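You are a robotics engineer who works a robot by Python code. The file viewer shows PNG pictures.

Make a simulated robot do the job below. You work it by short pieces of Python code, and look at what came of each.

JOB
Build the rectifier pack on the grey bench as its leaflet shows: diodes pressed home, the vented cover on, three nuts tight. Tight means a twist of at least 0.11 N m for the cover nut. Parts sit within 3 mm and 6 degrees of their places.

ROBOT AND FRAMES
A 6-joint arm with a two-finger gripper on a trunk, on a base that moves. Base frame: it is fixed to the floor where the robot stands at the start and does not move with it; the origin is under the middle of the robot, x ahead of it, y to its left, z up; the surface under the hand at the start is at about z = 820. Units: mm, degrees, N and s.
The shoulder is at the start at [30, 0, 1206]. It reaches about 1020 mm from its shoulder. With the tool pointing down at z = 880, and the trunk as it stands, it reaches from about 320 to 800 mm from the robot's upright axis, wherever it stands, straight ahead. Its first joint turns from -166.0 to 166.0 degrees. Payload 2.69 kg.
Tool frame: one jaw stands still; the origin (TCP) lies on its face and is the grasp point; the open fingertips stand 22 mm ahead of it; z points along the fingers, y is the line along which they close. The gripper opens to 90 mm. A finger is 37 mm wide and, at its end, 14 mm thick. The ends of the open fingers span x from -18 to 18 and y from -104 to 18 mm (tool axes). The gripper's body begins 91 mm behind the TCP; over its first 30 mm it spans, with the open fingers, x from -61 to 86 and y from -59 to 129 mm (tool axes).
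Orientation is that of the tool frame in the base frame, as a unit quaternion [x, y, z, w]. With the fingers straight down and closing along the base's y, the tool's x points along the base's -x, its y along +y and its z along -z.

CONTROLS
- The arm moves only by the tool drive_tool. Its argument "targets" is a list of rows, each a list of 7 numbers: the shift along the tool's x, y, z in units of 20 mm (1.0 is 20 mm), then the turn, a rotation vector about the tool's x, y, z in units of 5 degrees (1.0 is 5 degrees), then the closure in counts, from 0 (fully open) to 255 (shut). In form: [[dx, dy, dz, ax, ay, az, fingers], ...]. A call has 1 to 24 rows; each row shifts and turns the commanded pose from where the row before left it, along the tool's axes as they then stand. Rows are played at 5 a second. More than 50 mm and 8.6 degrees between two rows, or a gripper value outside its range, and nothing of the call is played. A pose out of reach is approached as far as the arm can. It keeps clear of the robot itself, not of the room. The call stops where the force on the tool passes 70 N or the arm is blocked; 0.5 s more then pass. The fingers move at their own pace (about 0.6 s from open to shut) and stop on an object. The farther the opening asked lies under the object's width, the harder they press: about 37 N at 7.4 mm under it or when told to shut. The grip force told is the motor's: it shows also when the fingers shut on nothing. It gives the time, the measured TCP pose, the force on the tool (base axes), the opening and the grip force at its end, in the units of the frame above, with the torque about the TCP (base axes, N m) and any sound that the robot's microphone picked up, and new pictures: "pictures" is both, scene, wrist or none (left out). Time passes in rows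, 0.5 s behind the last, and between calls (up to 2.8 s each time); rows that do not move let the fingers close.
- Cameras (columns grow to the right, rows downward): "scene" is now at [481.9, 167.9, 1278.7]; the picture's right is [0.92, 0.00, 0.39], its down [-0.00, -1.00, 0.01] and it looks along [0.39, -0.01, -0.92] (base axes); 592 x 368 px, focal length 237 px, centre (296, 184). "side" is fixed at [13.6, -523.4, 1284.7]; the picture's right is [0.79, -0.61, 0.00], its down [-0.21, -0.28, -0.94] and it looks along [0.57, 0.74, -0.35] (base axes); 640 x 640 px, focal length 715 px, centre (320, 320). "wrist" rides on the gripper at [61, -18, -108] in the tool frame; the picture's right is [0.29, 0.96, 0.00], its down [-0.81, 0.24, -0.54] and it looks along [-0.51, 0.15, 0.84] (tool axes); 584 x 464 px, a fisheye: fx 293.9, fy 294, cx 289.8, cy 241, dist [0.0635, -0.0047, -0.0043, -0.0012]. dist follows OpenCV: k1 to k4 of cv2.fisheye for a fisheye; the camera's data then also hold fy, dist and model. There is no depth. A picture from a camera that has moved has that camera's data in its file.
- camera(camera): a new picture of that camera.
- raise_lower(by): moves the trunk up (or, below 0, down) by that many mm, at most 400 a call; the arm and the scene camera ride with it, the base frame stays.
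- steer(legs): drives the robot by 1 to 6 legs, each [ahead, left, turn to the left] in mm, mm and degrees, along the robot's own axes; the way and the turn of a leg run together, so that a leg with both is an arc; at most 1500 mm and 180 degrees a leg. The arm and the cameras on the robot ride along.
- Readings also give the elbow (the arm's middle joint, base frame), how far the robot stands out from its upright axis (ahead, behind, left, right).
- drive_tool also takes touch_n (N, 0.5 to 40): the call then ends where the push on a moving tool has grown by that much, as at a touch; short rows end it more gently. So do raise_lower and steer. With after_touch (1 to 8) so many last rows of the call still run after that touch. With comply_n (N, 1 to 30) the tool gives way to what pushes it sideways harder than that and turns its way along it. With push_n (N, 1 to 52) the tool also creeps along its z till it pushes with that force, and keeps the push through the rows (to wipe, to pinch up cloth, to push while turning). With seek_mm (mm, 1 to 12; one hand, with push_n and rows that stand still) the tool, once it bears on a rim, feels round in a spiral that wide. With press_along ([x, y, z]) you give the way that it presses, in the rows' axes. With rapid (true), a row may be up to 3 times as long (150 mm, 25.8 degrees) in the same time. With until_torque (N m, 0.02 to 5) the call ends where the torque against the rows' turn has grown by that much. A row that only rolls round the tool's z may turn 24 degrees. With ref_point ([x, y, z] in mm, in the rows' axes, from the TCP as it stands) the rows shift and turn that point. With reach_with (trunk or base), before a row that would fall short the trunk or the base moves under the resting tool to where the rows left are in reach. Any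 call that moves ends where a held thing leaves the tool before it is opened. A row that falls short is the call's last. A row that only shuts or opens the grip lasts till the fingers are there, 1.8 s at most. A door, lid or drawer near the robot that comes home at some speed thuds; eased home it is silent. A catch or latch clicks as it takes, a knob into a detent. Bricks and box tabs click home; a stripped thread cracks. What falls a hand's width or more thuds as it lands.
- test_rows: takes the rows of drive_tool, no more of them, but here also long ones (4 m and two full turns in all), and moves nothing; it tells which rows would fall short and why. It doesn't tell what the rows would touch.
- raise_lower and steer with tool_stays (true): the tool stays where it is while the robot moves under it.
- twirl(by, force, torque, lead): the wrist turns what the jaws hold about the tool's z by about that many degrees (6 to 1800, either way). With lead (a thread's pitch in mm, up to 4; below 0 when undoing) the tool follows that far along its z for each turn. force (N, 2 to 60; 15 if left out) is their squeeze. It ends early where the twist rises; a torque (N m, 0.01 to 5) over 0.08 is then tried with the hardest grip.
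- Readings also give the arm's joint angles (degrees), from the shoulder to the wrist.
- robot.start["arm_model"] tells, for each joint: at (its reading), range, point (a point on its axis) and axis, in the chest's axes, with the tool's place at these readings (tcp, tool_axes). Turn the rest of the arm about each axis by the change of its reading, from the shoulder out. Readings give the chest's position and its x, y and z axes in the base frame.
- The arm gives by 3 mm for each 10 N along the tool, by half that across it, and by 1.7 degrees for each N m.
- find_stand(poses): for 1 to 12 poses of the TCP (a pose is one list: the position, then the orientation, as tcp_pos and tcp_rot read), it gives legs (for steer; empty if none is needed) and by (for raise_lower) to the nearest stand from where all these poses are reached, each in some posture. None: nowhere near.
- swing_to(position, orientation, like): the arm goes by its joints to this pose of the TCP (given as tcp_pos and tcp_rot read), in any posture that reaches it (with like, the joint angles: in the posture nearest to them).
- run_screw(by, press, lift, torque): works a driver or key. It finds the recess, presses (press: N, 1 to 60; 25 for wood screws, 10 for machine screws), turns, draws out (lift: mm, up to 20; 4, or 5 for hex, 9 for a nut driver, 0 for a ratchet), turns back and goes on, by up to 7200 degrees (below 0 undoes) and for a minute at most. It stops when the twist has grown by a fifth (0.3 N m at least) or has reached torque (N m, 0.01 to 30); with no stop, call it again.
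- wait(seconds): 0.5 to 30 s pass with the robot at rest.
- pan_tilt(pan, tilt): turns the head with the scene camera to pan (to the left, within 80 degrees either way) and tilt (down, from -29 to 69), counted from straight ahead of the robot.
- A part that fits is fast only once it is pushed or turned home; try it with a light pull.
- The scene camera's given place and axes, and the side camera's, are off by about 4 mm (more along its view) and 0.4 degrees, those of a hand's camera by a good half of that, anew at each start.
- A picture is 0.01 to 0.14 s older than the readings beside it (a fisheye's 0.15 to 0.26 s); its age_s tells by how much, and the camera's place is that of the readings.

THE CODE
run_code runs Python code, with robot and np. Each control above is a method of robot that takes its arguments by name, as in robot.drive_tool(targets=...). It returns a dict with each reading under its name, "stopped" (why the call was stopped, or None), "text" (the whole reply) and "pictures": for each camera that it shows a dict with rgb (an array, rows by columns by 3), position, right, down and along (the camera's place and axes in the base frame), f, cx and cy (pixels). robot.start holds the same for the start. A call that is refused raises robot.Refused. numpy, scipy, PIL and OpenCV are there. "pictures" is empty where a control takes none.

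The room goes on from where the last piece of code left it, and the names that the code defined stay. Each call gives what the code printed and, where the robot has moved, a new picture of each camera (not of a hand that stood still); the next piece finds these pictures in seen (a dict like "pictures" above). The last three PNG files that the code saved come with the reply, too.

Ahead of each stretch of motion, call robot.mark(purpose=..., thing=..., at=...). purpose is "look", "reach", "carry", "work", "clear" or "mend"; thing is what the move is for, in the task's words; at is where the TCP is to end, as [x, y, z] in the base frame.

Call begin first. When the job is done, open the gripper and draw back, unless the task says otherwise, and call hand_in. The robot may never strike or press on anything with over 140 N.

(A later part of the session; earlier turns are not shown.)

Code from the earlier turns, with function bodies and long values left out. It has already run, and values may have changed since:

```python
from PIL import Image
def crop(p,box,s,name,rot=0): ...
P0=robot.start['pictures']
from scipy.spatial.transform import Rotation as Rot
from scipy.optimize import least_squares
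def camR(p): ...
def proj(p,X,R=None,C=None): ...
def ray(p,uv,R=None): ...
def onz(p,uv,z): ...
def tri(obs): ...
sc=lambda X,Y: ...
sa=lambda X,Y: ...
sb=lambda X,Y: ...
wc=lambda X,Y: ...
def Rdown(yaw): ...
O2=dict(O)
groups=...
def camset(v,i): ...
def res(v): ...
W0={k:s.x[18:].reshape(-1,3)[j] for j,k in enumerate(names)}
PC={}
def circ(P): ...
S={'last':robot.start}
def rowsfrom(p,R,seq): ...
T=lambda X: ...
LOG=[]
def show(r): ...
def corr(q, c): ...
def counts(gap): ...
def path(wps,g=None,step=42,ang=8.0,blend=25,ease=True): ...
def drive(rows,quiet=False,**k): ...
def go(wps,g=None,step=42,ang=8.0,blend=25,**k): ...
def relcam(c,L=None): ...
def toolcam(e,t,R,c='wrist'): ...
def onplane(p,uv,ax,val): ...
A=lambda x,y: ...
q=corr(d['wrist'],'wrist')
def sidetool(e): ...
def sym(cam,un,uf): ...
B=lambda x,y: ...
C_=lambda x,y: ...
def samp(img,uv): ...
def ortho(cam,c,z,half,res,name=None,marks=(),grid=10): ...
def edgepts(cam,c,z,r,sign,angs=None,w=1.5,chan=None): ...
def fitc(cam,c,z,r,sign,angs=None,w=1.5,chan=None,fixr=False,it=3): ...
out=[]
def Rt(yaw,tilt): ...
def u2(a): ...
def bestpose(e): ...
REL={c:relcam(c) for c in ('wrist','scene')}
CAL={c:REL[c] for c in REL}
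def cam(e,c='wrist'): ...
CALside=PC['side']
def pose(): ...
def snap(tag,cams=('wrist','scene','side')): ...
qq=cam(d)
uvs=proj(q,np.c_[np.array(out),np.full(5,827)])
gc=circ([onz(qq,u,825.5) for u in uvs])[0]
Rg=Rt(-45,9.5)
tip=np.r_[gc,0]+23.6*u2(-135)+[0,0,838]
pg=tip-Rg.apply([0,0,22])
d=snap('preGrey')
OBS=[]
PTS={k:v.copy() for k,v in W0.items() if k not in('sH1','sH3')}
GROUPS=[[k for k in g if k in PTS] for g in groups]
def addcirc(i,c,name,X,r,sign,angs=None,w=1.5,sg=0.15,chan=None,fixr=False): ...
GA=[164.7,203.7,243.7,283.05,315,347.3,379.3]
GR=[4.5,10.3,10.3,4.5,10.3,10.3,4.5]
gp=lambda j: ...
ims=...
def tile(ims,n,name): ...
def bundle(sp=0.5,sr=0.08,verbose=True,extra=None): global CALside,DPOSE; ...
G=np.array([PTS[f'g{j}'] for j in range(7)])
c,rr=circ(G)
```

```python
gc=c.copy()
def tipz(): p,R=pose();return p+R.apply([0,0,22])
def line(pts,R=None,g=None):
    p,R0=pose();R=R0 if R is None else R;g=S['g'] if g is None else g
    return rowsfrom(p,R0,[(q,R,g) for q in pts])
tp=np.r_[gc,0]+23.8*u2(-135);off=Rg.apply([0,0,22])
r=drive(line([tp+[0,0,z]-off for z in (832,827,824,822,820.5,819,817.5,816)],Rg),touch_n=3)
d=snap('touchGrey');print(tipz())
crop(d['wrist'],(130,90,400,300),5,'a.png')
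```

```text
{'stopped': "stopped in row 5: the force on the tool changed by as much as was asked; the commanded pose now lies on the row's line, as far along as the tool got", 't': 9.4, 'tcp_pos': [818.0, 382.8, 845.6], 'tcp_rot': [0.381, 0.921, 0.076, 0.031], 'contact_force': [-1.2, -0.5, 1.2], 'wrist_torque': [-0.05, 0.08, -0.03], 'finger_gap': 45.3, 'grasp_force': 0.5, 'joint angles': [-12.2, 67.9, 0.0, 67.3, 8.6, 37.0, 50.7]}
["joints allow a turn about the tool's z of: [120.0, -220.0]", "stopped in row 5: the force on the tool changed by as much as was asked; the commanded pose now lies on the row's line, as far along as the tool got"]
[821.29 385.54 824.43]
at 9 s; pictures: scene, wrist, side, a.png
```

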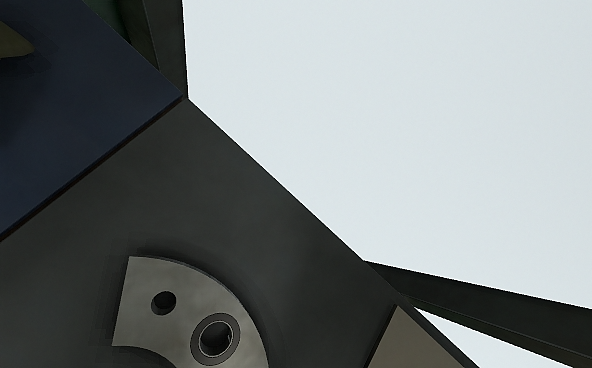

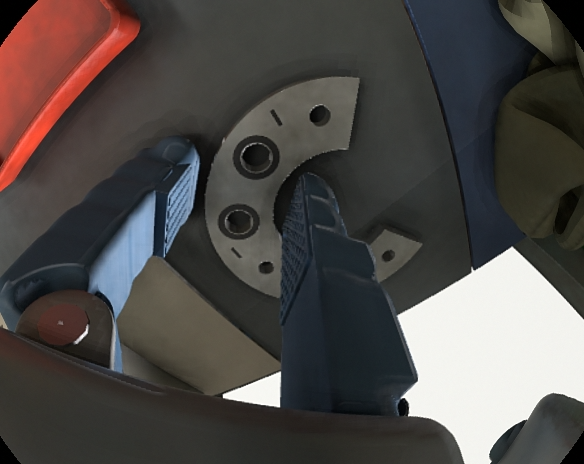

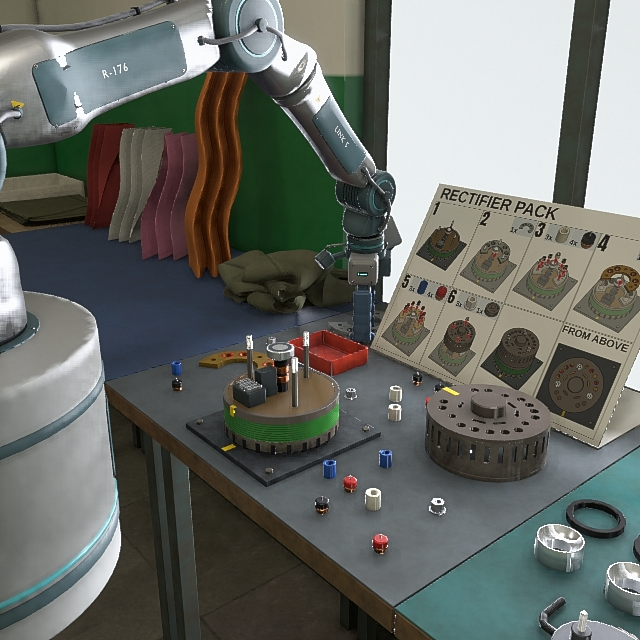

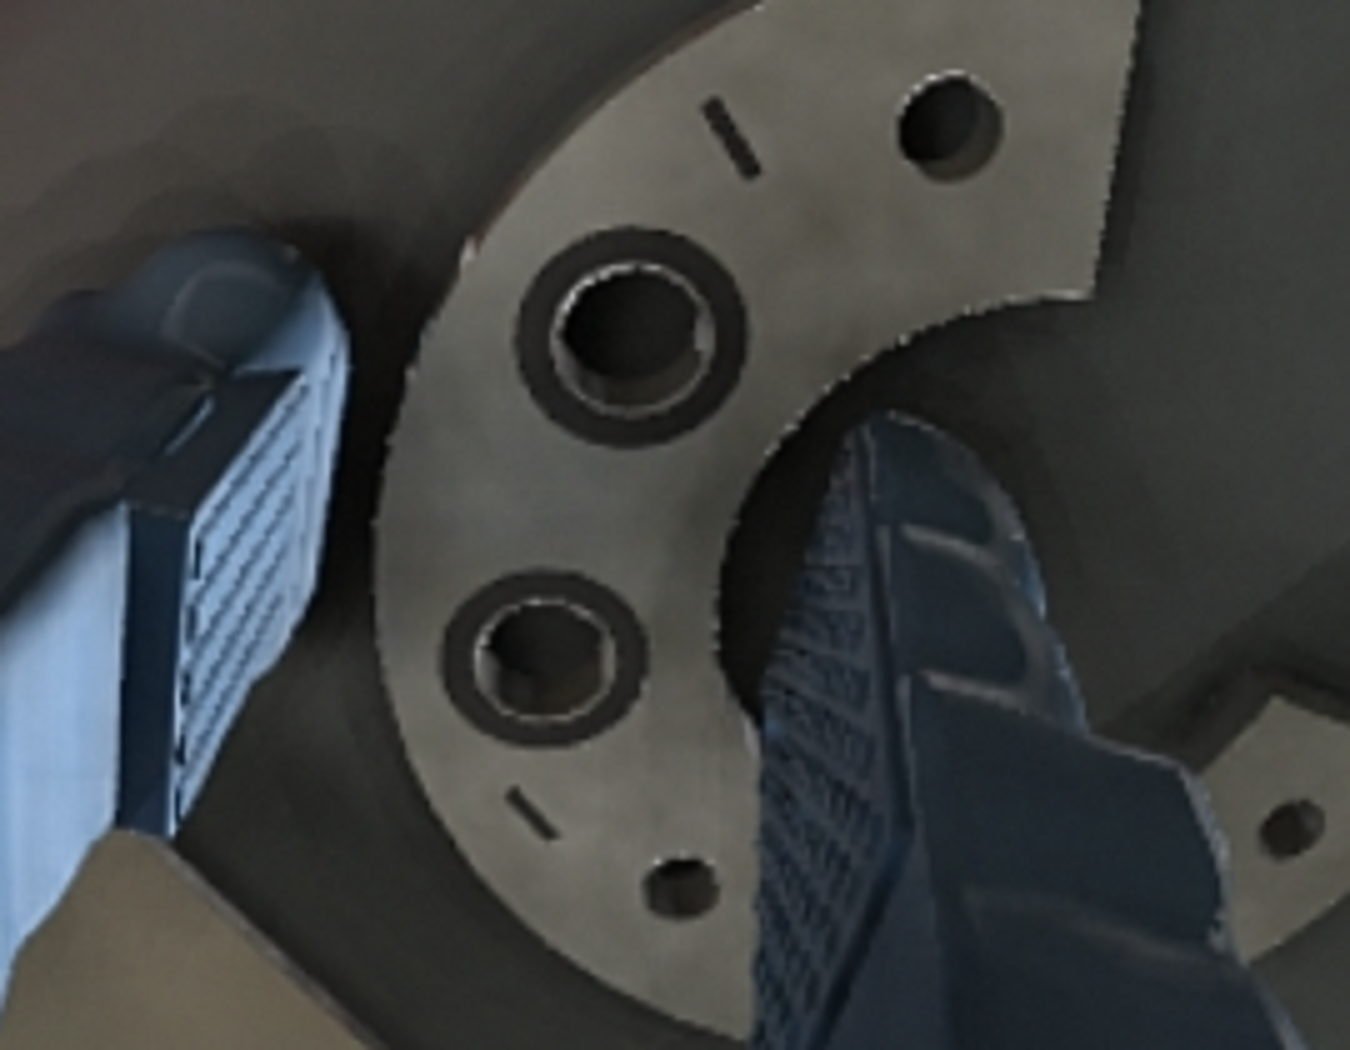

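```python
crop(LOG[2]['scene'],(0,290,100,368),12,'a.png')
crop(P0['side'],(190,340,260,380),18,'b.png')
crop(d['side'],(320,290,400,350),14,'c.png')
gp=lambda j:PTS[f'g{j}']
for j in (0,1,2,3): addcirc(4,'wrist',f'g{j}',gp(j),GR[j],1,w=1.5)
for j in (6,5): addcirc(4,'scene',f'g{j}',gp(j),GR[j],1,w=1.5,angs=np.arange(-60,200,8) if j==5 else None)
```

```text
4 wrist g0 [790.36 415.69] 4.58 0.1 36 [320.2  116.14]
4 wrist g1 [792.9  382.47] 10.35 0.06 36 [256.4  158.16]
4 wrist g2 [816.61 357.99] 10.34 0.1 36 [238.92 222.53]
4 wrist g3 [849.69 354.23] 4.43 0.09 36 [266.31 267.96]
4 scene g6 [884.49 419.4 ] 4.61 0.03 36 [163.85 303.24]
4 scene g5 [885.87 392.18] 10.35 0.05 33 [216.2  338.69]
at 9 s; pictures: a.png, b.png, c.png
```

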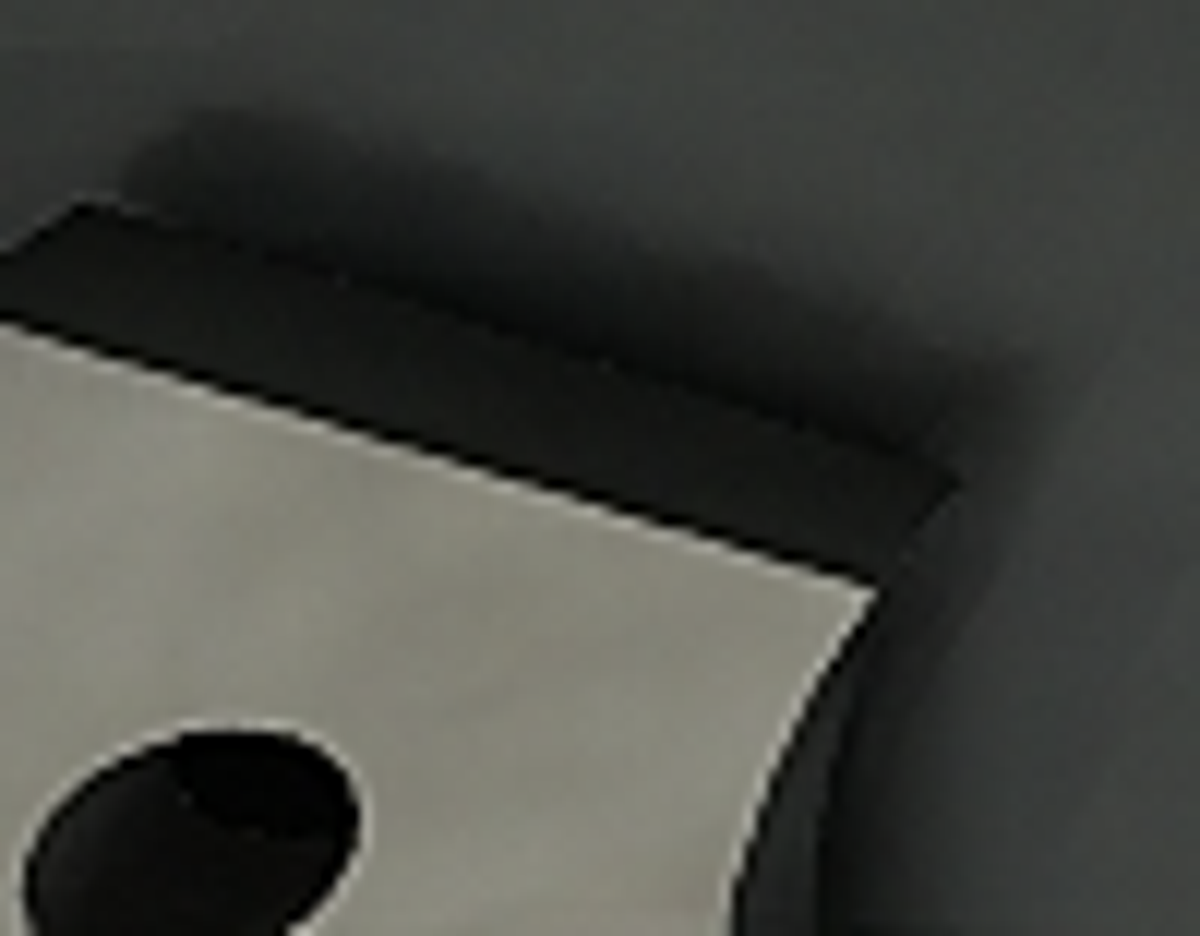

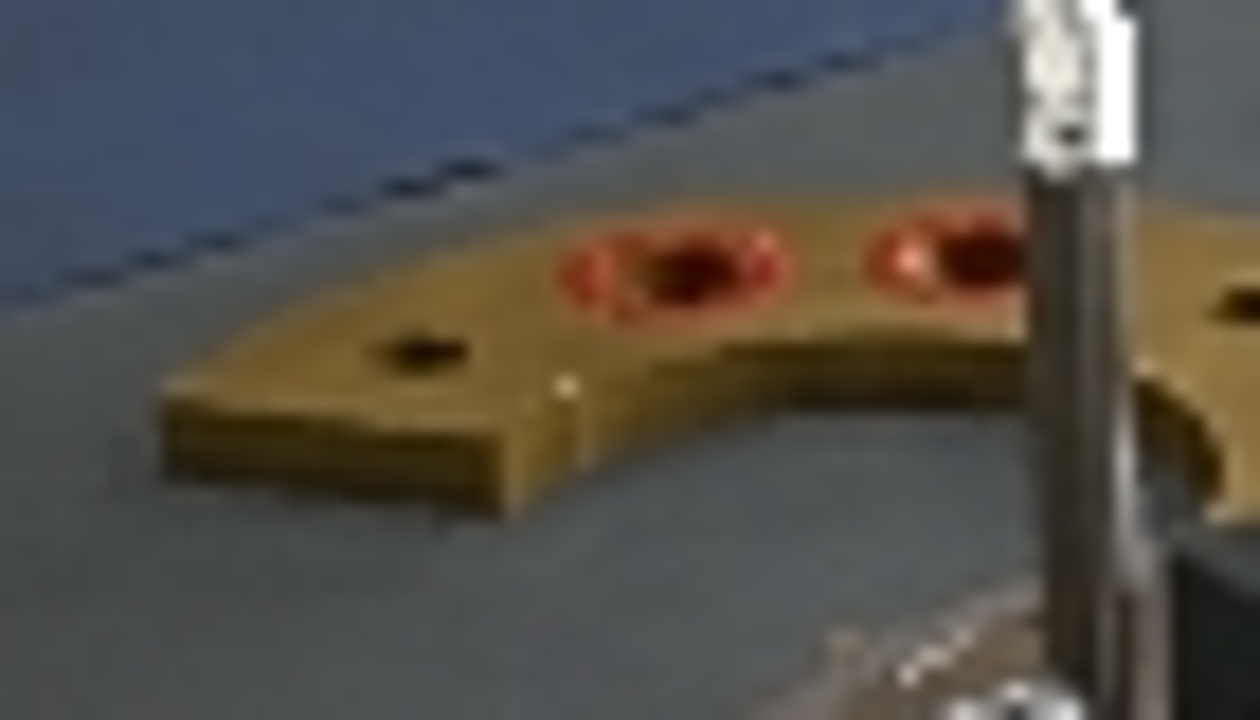

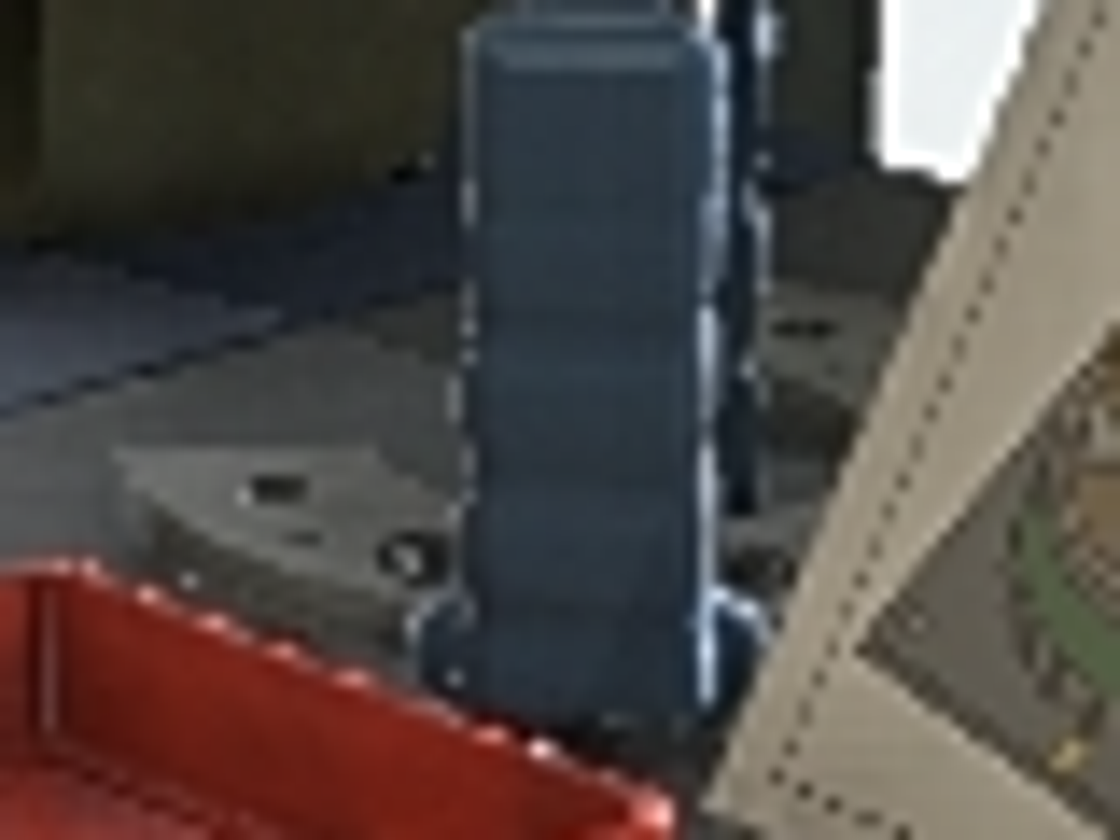

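```python
o=bundle()
q=cam(LOG[2],'scene');zt=PTS['g0'][2]
X=onz(q,(877/12,290+592/12),zt)
for t in (6,7,8,9):print(t,(proj(q,X-[0,0,t])[0]-[0,290])*12)
print(zt,tipz())
```

```text
mounts
 [[-1.65  1.25 -1.09 -0.18 -0.2  -0.07]
 [ 2.76  4.28 -0.01  0.15 -0.18 -0.13]
 [ 2.22 -0.35 -3.15  0.12 -0.19 -0.24]] 
sd
 [[0.9  0.86 1.88 0.12 0.11 0.12]
 [1.02 1.05 1.9  0.12 0.12 0.12]
 [2.15 2.35 2.42 0.09 0.1  0.1 ]]
0 start [ 0.09  0.14  0.33  0.02 -0.03  0.01]
1 afterSteer [-0.08  0.02 -0.06  0.    0.02  0.01]
2 aboveGrey [-0.24  0.01  0.22  0.02 -0.01 -0.04]
3 preGrey [ 0.   -0.24 -0.38 -0.01  0.04  0.14]
4 touchGrey [ 0.19  0.06 -0.07 -0.03 -0.02 -0.07]
{(0, 'scene'): 0.31, (0, 'side'): 0.25, (0, 'wrist'): 0.41, (2, 'wrist'): 0.09, (3, 'wrist'): 0.29, (3, 'scene'): 0.04, (2, 'scene'): 0.09, (1, 'scene'): 0.19, (4, 'wrist'): 0.08, (4, 'scene'): 0.06}
6 [944.11 505.67]
7 [954.71 492.04]
8 [965.15 478.61]
9 [975.44 465.38]
826.1100603576112 [821.29 385.54 824.43]
at 9 s; pictures: none, as the robot has not moved
```

```python
p,R=pose();piv=np.array([0,-53,11.]);Pw=p+R.apply(piv)
R1=Rt(-45,7.7);R2=Rt(-45,6.0)
p1=Pw-R1.apply(piv)+0.7*u2(-135);p2=Pw-R2.apply(piv)+1.5*u2(-135)-[0,0,0.2];p3=p2+1.5*u2(-135)
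rows=rowsfrom(p,R,[(p1,R1,counts(45)),(p2,R2,counts(41)),(p3,R2,counts(37)),(p3,R2,counts(33)),(p3,R2,255),(p3,R2,255)])
r=drive(rows);d=snap('gripGrey');print(tipz())
crop(d['wrist'],(130,90,400,300),5,'a.png')
```

```text
{'stopped': 'stopped in row 5: the held thing left the tool; the commanded pose is now the measured one', 't': 11.7, 'tcp_pos': [816.2, 382.3, 842.4], 'tcp_rot': [0.381, 0.923, 0.044, 0.017], 'contact_force': [-0.8, 0.1, 0.3], 'wrist_torque': [0.0, 0.01, -0.02], 'finger_gap': 0.0, 'grasp_force': 28.6, 'joint angles': [-12.9, 69.4, 0.0, 64.0, 4.4, 41.8, 54.7]}
['mean force: [-1.4, -0.88, 7.41]', "joints allow a turn about the tool's z of: [110.0, -220.0]", 'stopped in row 5: the held thing left the tool; the commanded pose is now the measured one']
[817.46 384.12 820.42]
at 12 s; pictures: scene, wrist, side, a.png
```

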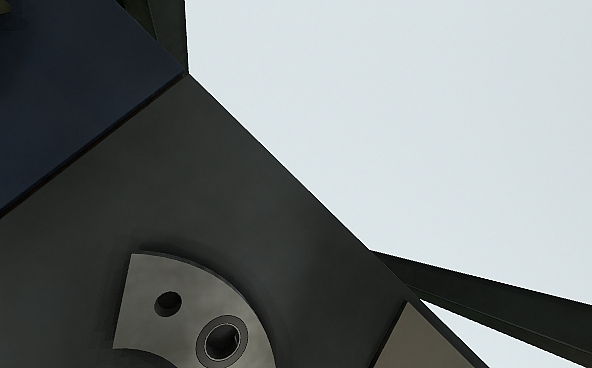

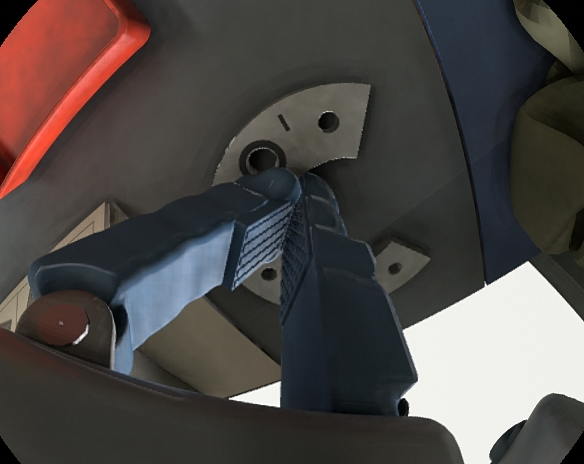

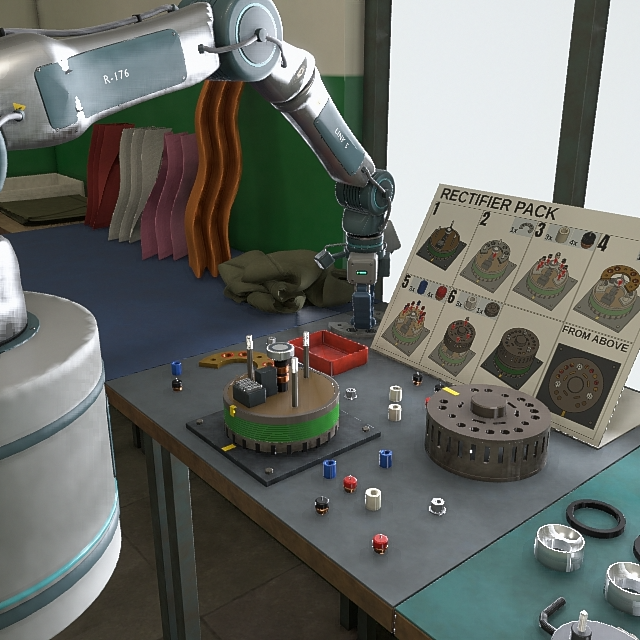

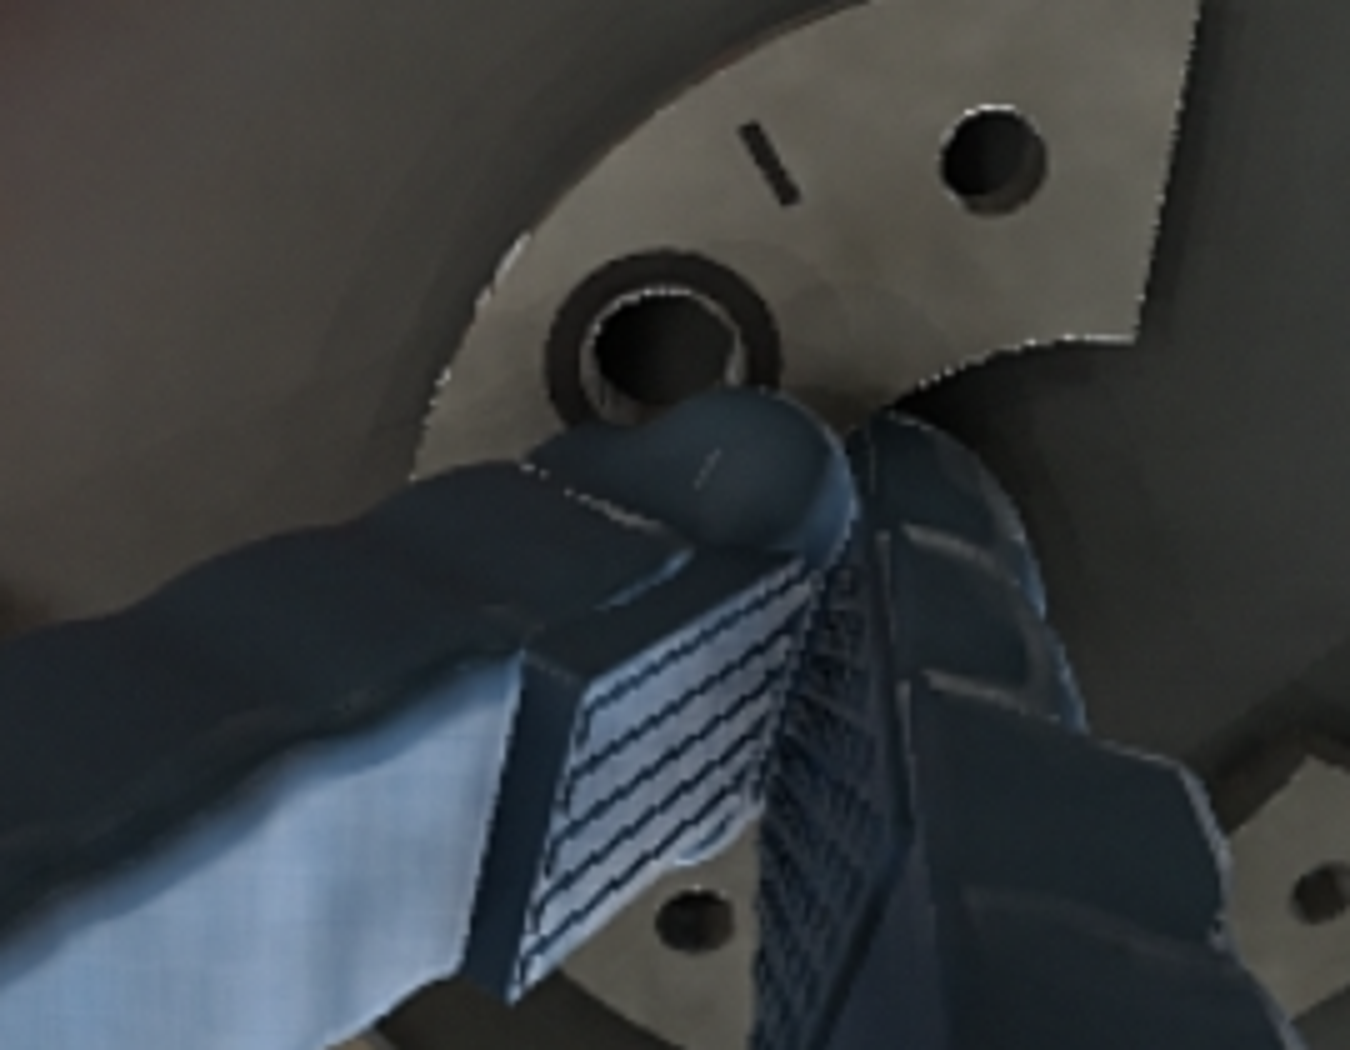

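```python
def enh(p,g=0.6):
    a=p['rgb'].astype(float)/255;return (np.clip(a**g*1.15,0,1)*255).astype(np.uint8)
crop(enh(LOG[5]['wrist']),(220,155,340,305),8,'a.png')
crop(enh(LOG[4]['wrist']),(130,125,230,265),8,'b.png')
crop(enh(LOG[2]['wrist']),(110,120,200,260),8,'c.png')
```

```text
at 12 s; pictures: a.png, b.png, c.png
```

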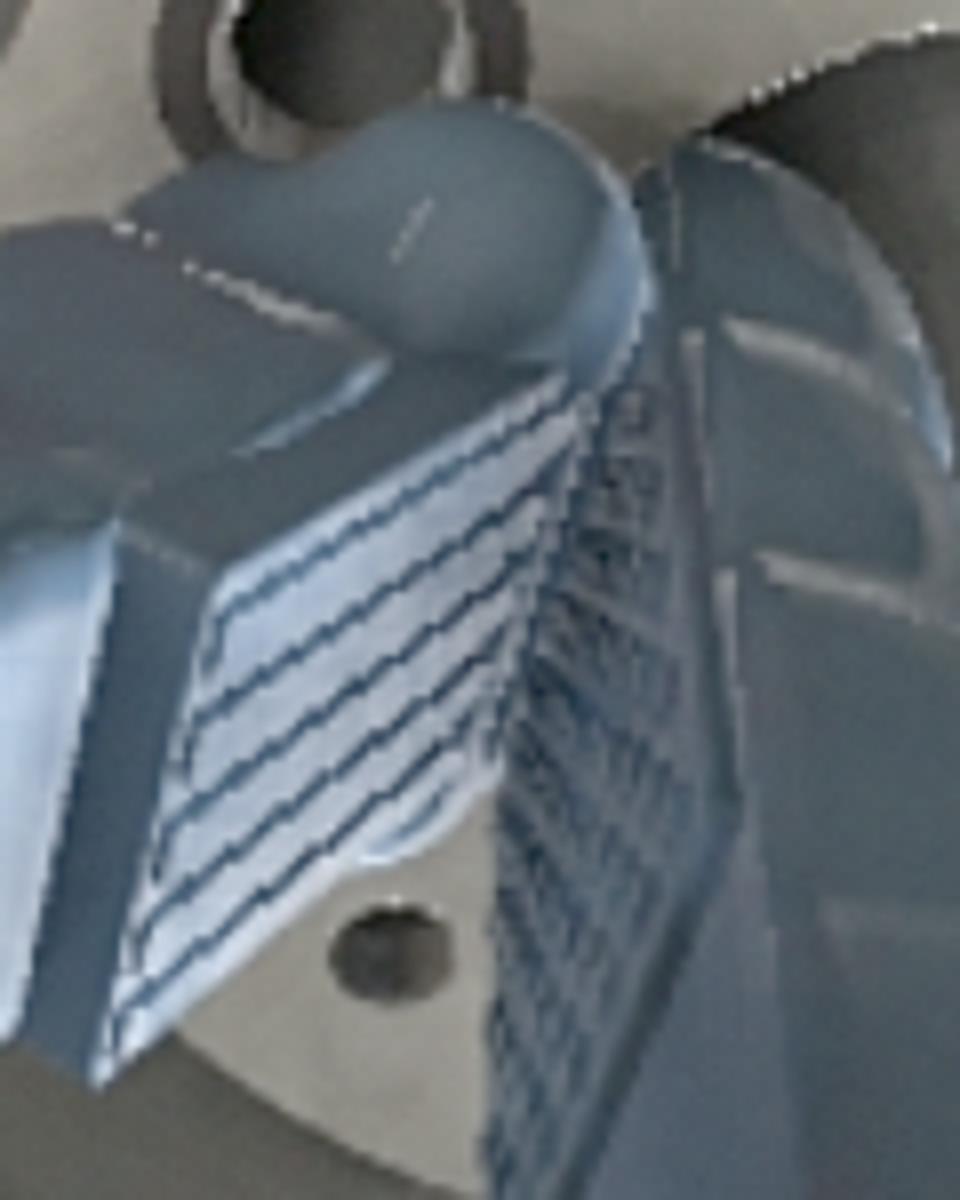

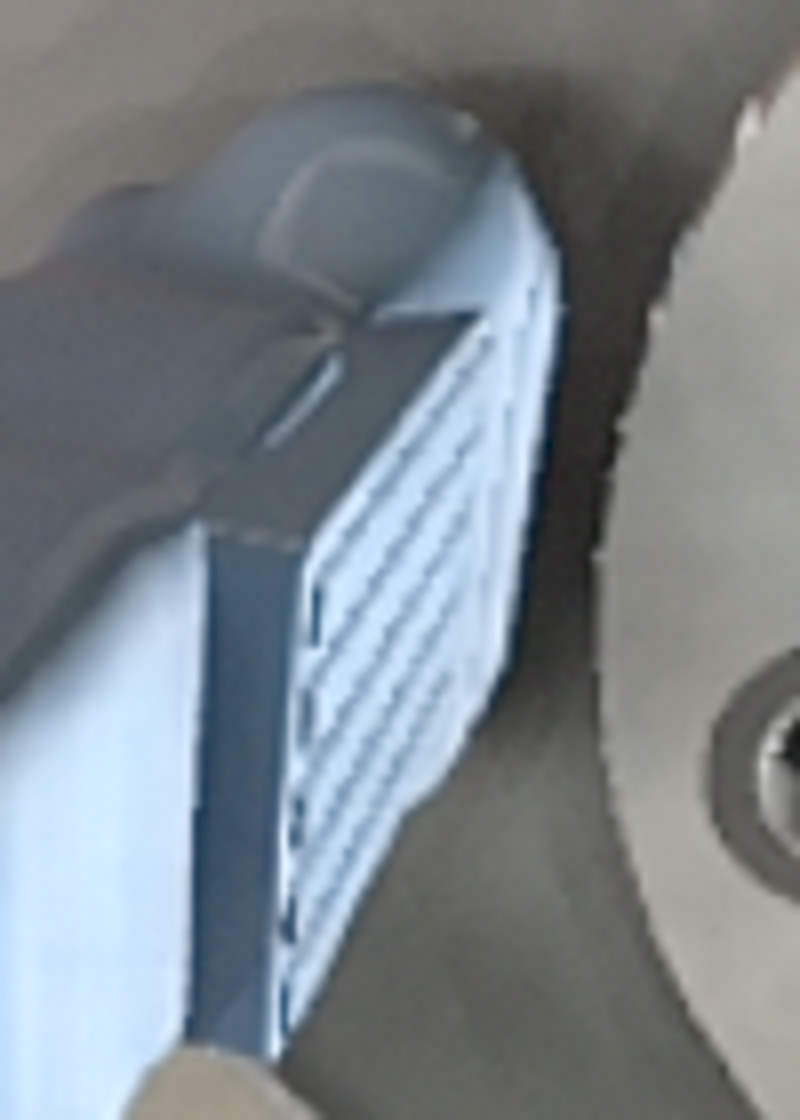

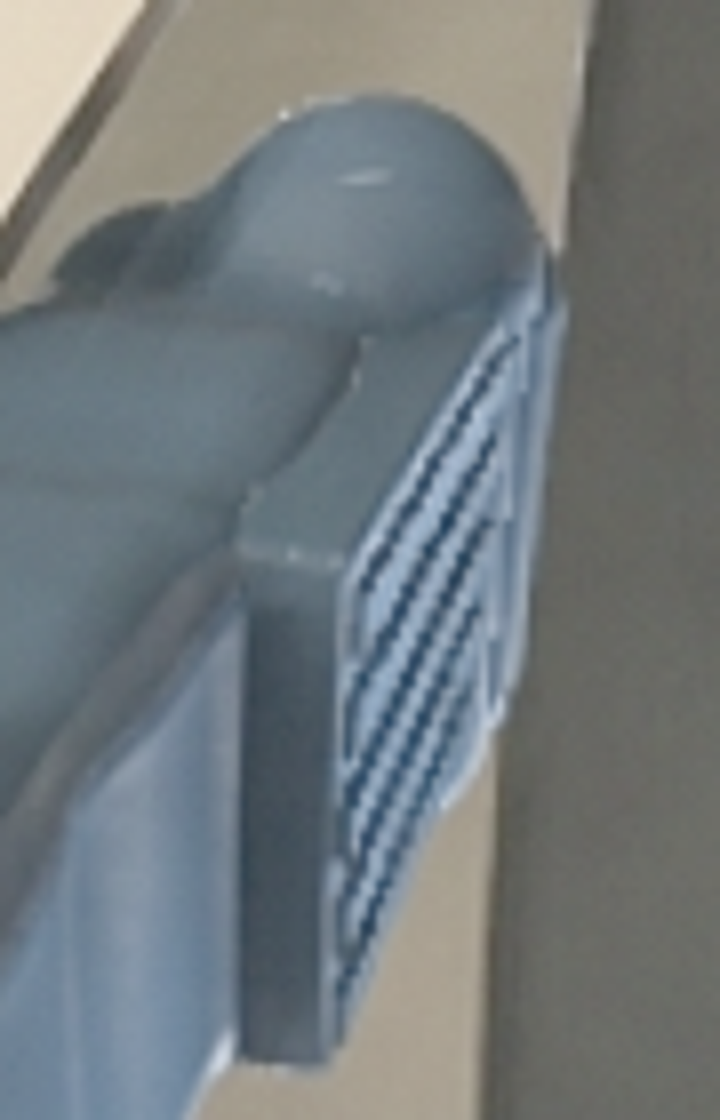

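```python
wt=toolcam(d,*CAL['wrist']);Cw=wt['position']
sil={0:[(220+x/8,155+y/8) for x,y in [(340,148),(400,108),(460,98),(520,108),(580,145),(625,205),(652,280),(370,865),(420,848),(470,805)]],
 45.3:[(130+x/8,125+y/8) for x,y in [(230,145),(300,95),(370,83),(440,100),(500,145),(545,220),(563,290),(545,450),(525,600),(500,690),(460,770),(425,808)]],
 54.3:[(110+x/8,120+y/8) for x,y in [(230,170),(290,115),(370,94),(440,112),(500,165),(540,235),(566,300),(545,480),(525,650),(490,750),(455,800)]]}
def segdist(dv,y,z,L):
    xs=np.linspace(-L,L,200);P=np.c_[xs,np.full(200,y),np.full(200,z)]-Cw
    return np.linalg.norm(np.cross(P,dv),axis=1).min()
def f(v):
    r=[]
    for i,(g,U) in enumerate(sil.items()):
        for u in U:r.append(segdist(ray(wt,u),v[2+2*i],v[3+2*i],v[1])-v[0])
    return r
o_=least_squares(f,[7.5,14,-7,0,-52,10,-61,10]);print(o_.x,np.round(o_.fun,1))
print('padtop0',sym(wt,np.array([220+215/8,155+575/8]),np.array([220+97/8,155+1085/8])))
print('padtop45',sym(wt,np.array([130+303/8,125+548/8]),np.array([130+272/8,125+1062/8])))
print('padtop54',sym(wt,B(503,565),B(490,1070)),'90',sym(wt,C_(388,332),C_(405,610)))
print('pivot',onplane(wt,(60.5,323.5),0,13.5),onplane(wt,(60.5,323.5),0,15))
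print('fixed padtop',sym(wt,np.array([220+740/8,155+810/8]),np.array(A(842,1170))))
for x in (13,15,16):print('fixed tip',onplane(wt,(220+685/8,155+140/8),0,x))
print(onplane(wt,(220+685/8,155+140/8),1,0))
```

```text
[ 10.49  11.2   -9.78  -0.4  -54.42   7.28 -63.22   5.88] [-0.6  0.   0.2  0.3  0.1 -0.2 -0.2  0.2  0.1 -0.3  0.   0.3  0.3  0.1 -0.2 -0.4 -0.1  0.3  0.5 -0.1 -0.1  0.2 -0.5  0.1  0.3  0.1 -0.5 -0.6  0.2  0.3  0.3
 -0.3 -0.1]
padtop0 (array([ 13.22, -17.86, -34.45]), array([ 0.5,  0.1, -0.6, -0.1]))
padtop45 (array([ 13.22, -45.3 , -26.38]), array([ 0.5,  0. , -0.6, -0. ]))
padtop54 (array([ 12.95, -50.45, -26.4 ]), array([ 0.7,  0. , -0.8, -0. ])) 90 (array([ 12.59, -71.33, -32.71]), array([-0.4,  0. ,  0.5, -0.1]))
pivot [ 13.5  -46.8  -82.32] [ 15.   -45.85 -83.24]
fixed padtop (array([ 15.08,   1.06, -44.05]), array([-0.5, -0.2,  0.6,  0.2]))
fixed tip [13.    3.76 31.91]
fixed tip [15.    2.78 25.64]
fixed tip [16.    2.29 22.51]
[20.66  0.    7.92]
at 12 s; pictures: none, as the robot has not moved
```

```python
PA=np.array([164.7,203.7,243.7,283.05,315,347.3,379.3])
def platefit(e,c0,a0,z,use,R_=49.5):
    P=[];I=[]
    for cname,js in use.items():
        q=cam(e,cname)
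        for j in js:
            X=np.r_[c0[:2],z]+R_*u2(PA[j]+a0);f=fitc(q,X,z,GR[j],1,w=2.0);print(cname,j,f[0],round(f[1],2),round(f[2],2));P.append(f[0]);I.append(j)
    P=np.array(P);o=least_squares(lambda v:(np.array([v[:2]+R_*u2(PA[j]+v[2])[:2] for j in I])-P).ravel(),[*c0[:2],a0],loss='soft_l1',f_scale=.3)
    return o.x,np.round(o.fun,2)
q=cam(d);print([onz(q,u,826.1) for u in [(130+993/5,90+160/5),(130+695/5,90+920/5)]],PTS['g0'],PTS['g3'])
P2=np.array([onz(q,u,826.1)[:2] for u in [(130+993/5,90+160/5),(130+695/5,90+920/5)]])
o_=least_squares(lambda v:(np.array([v[:2]+49.5*u2(PA[j]+v[2])[:2] for j in (0,3)])-P2).ravel(),[*gc,0]);print(o_.x)
v,_=platefit(d,o_.x,o_.x[2],826.1,{'wrist':[0,3],'scene':[5,6]});print(v,_)
p,R=pose();print('centre in tool',R.inv().apply(np.r_[v[:2],826.1]-p))
```

```text
[array([789.53, 416.32, 826.1 ]), array([847.68, 353.65, 826.1 ])] [790.51 416.01 826.11] [849.96 354.37 826.09]
[837.2  402.23  -1.02]
wrist 0 [789.87 416.29] 4.55 0.09
wrist 3 [848.1  353.53] 4.5 0.1
scene 5 [885.03 390.97] 10.38 0.06
scene 6 [884.18 418.23] 4.62 0.04
[837.32 402.42  -0.74] [-0.13 -0.19 -0.23  0.53  0.43 -0.05  0.06 -0.05]
centre in tool [-1.11 27.4  18.93]
at 12 s; pictures: none, as the robot has not moved
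```

```python
gc=v[:2].copy();ga=v[2]
Rg=Rt(-45,8.5);off=Rg.apply([0,0,22]);tp=np.r_[gc,0]+25.0*u2(-135)
robot.mark(purpose='mend',thing='grey plate',at=list(tp+[0,0,823]-off))
p,R=pose();t0=tipz()
rows=rowsfrom(p,R,[(p+[0,0,5]-0.7*u2(-135),R,255),(tp+[0,0,832]-off,Rg,counts(25)),(tp+[0,0,833]-off,Rg,counts(43)),(tp+[0,0,833]-off,Rg,counts(43))])
drive(rows,quiet=True)
r=drive(line([tp+[0,0,z]-off for z in (827,825,823.5,822,820.5,819)],Rg),touch_n=7)
d=snap('touchGrey2');print(tipz())
crop(d['wrist'],(130,90,400,300),4,'a.png')
```

```text
{'stopped': "stopped in row 6: the force on the tool changed by as much as was asked; the commanded pose now lies on the row's line, as far along as the tool got", 't': 14.4, 'tcp_pos': [817.3, 382.6, 844.9], 'tcp_rot': [0.381, 0.921, 0.069, 0.03], 'contact_force': [-0.8, 0.3, 2.6], 'wrist_torque': [-0.05, 0.12, -0.02], 'finger_gap': 42.9, 'grasp_force': 0.1, 'joint angles': [-12.4, 68.1, 0.0, 67.0, 7.4, 37.6, 51.8]}
["joints allow a turn about the tool's z of: [120.0, -220.0]", "stopped in row 6: the force on the tool changed by as much as was asked; the commanded pose now lies on the row's line, as far along as the tool got"]
[820.   385.68 823.44]
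at 14 s; pictures: scene, wrist, side, a.png
```

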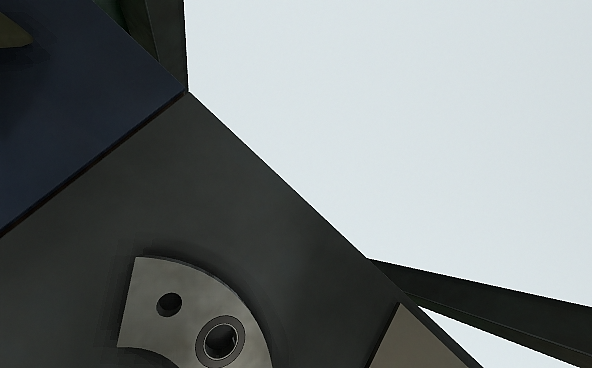

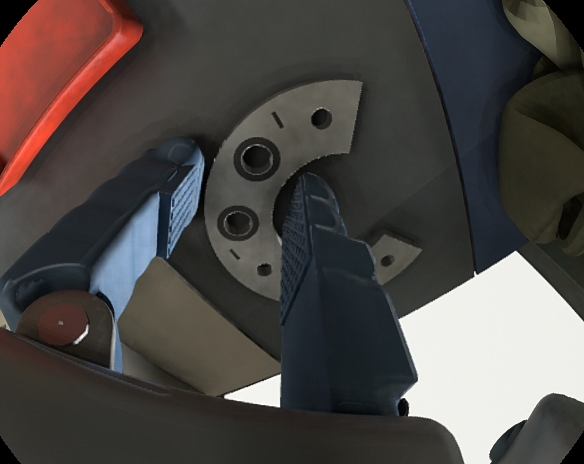

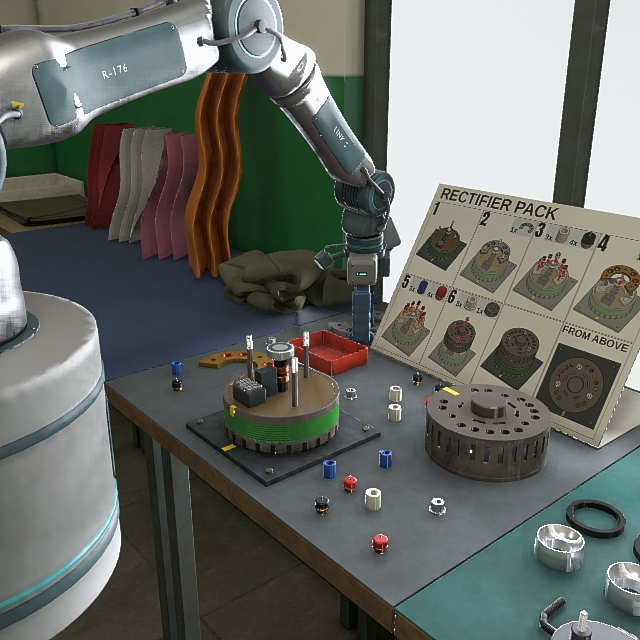

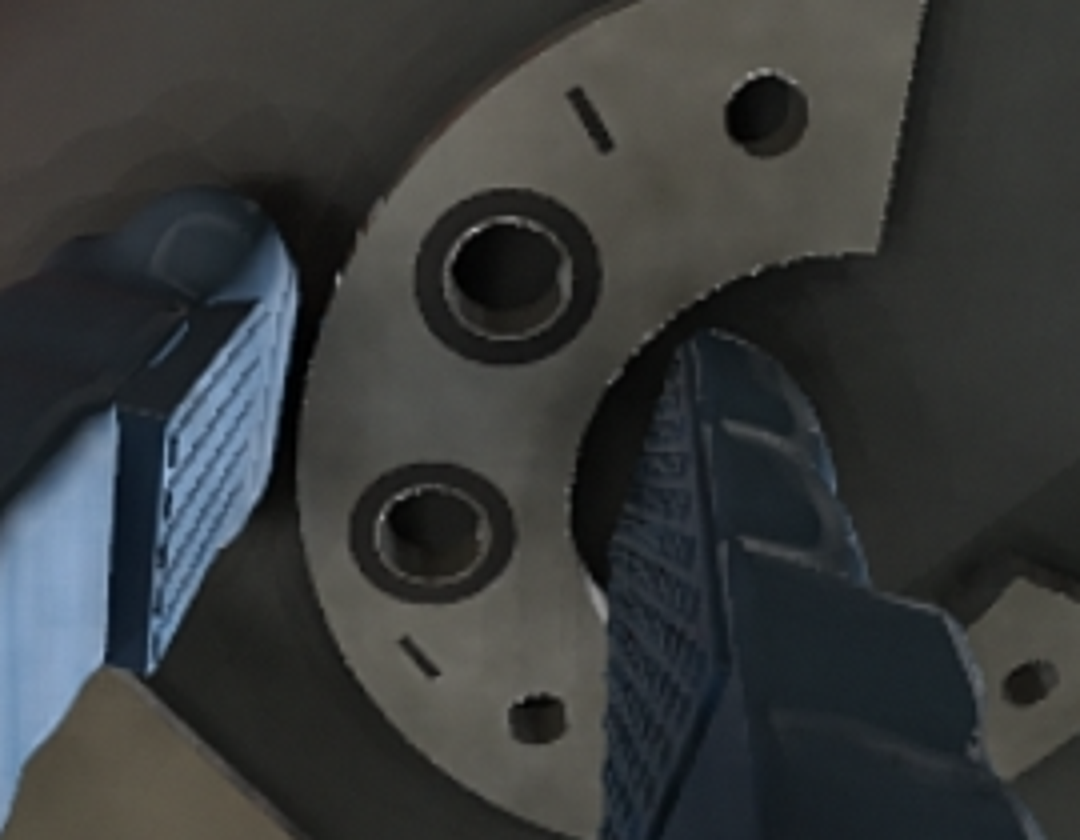

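```python
def rel(steps,**k):
    """steps: list of (dx,dy,dz in base, closure)"""
    p,R=pose();rows=[[*map(float,R.inv().apply(np.array(s_[:3],float))/20),0,0,0,float(s_[3])] for s_ in steps];return drive(rows,**k)
r=rel([(0,0,-1.5,counts(39.5)),(0,0,-1.5,counts(36)),(0,0,0,counts(36)),(0,0,0,counts(36)),(0,0,0,counts(36))])
d=snap('lightGrip');print(tipz())
crop(d['wrist'],(130,90,400,300),4,'a.png')
```

```text
{'stopped': None, 't': 15.4, 'tcp_pos': [816.1, 382.6, 843.7], 'tcp_rot': [0.381, 0.922, 0.067, 0.028], 'contact_force': [-1.1, -2.2, 4.6], 'wrist_torque': [-0.06, 0.08, 0.02], 'finger_gap': 36.8, 'grasp_force': 3.8, 'joint angles': [-12.5, 68.3, 0.0, 66.8, 7.2, 37.9, 52.1]}
['mean force: [-0.45, -2.1, 3.87]', "joints allow a turn about the tool's z of: [120.0, -220.0]"]
[818.77 385.08 822.46]
at 15 s; pictures: scene, wrist, side, a.png
```

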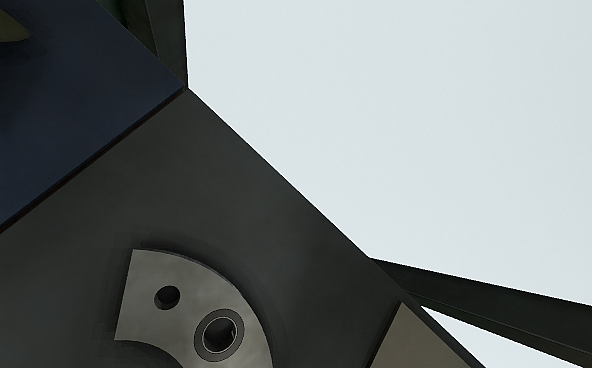

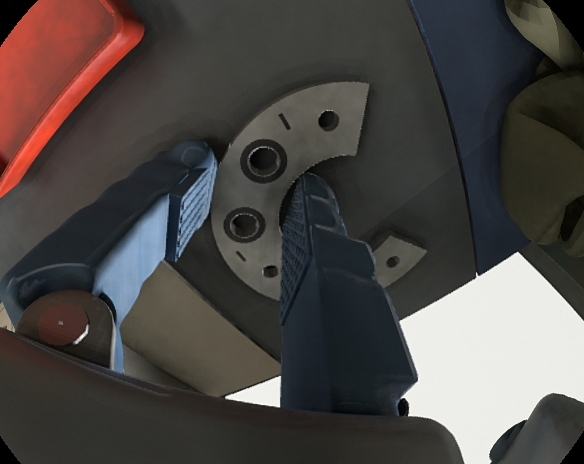

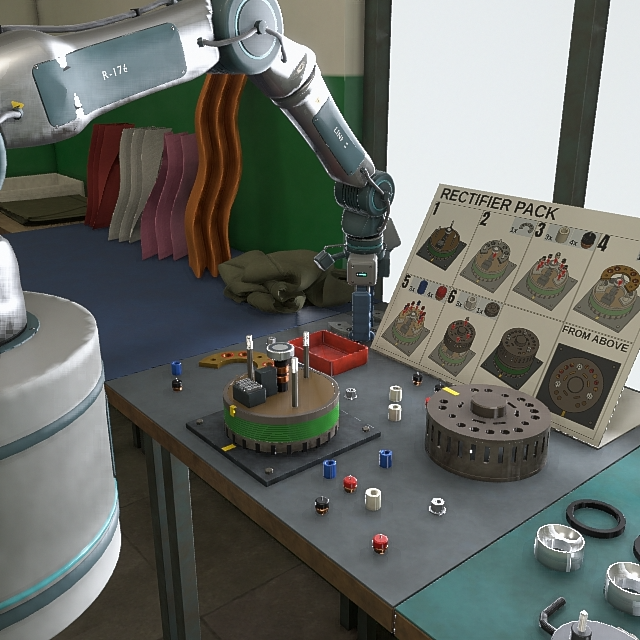

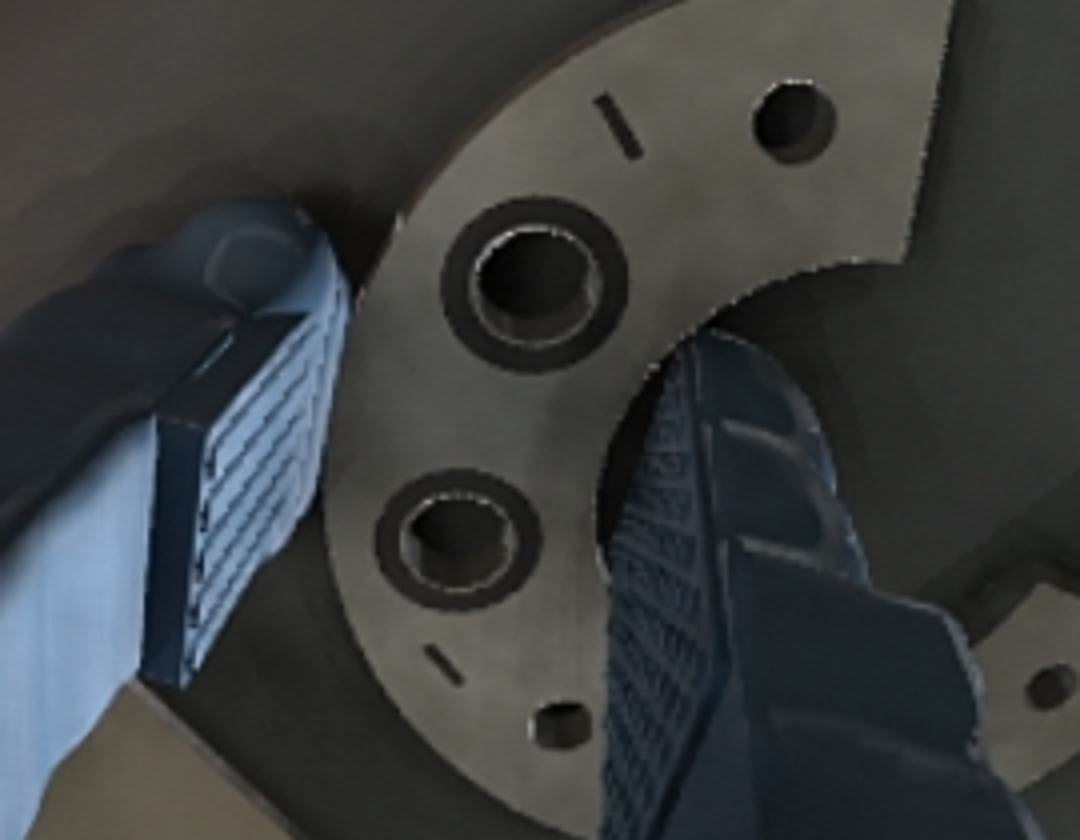

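```python
g=S['g']
r=rel([(0,0,-2,g),(0,0,-2,g),(0,0,0,g),(0,0,0,g),(0,0,0,g)]);d=snap('press');print(tipz(),np.degrees(np.arccos(-pose()[1].apply([0,0,1])[2])))
```

```text
{'stopped': None, 't': 16.5, 'tcp_pos': [816.2, 382.6, 843.4], 'tcp_rot': [0.383, 0.921, 0.065, 0.026], 'contact_force': [-1.2, 1.3, 12.3], 'wrist_torque': [-0.2, 0.27, 0.02], 'finger_gap': 36.8, 'grasp_force': 4.2, 'joint angles': [-12.5, 68.6, 0.0, 66.1, 6.9, 38.5, 52.4]}
['mean force: [-1.99, 0.1, 12.01]', "joints allow a turn about the tool's z of: [120.0, -220.0]"]
[818.45 385.22 822.11] 8.045640075887993
at 17 s; pictures: scene, wrist, side
```

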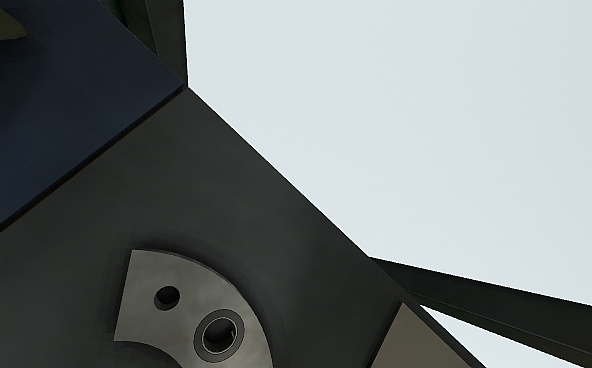

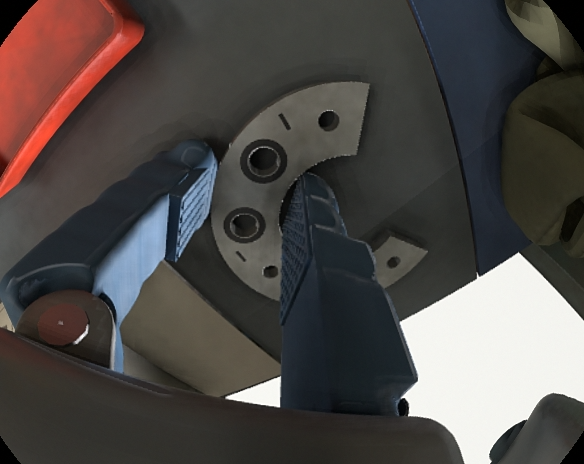

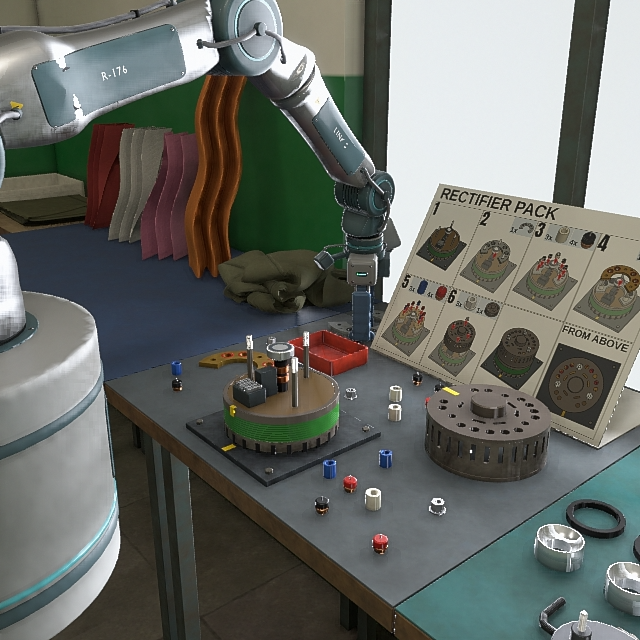

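```python
g=counts(32.8)
r=rel([(0,0,0,g)]*4);d=snap('medium');print(tipz())
```

```text
{'stopped': None, 't': 17.7, 'tcp_pos': [816.0, 382.4, 843.3], 'tcp_rot': [0.382, 0.921, 0.065, 0.027], 'contact_force': [-1.8, -1.3, 11.4], 'wrist_torque': [-0.26, 0.24, 0.01], 'finger_gap': 36.4, 'grasp_force': 17.0, 'joint angles': [-12.5, 68.6, 0.0, 66.2, 6.8, 38.4, 52.5]}
['mean force: [-1.75, -0.65, 12.32]', "joints allow a turn about the tool's z of: [120.0, -220.0]"]
[818.29 384.99 822.02]
at 18 s; pictures: scene, wrist, side
```

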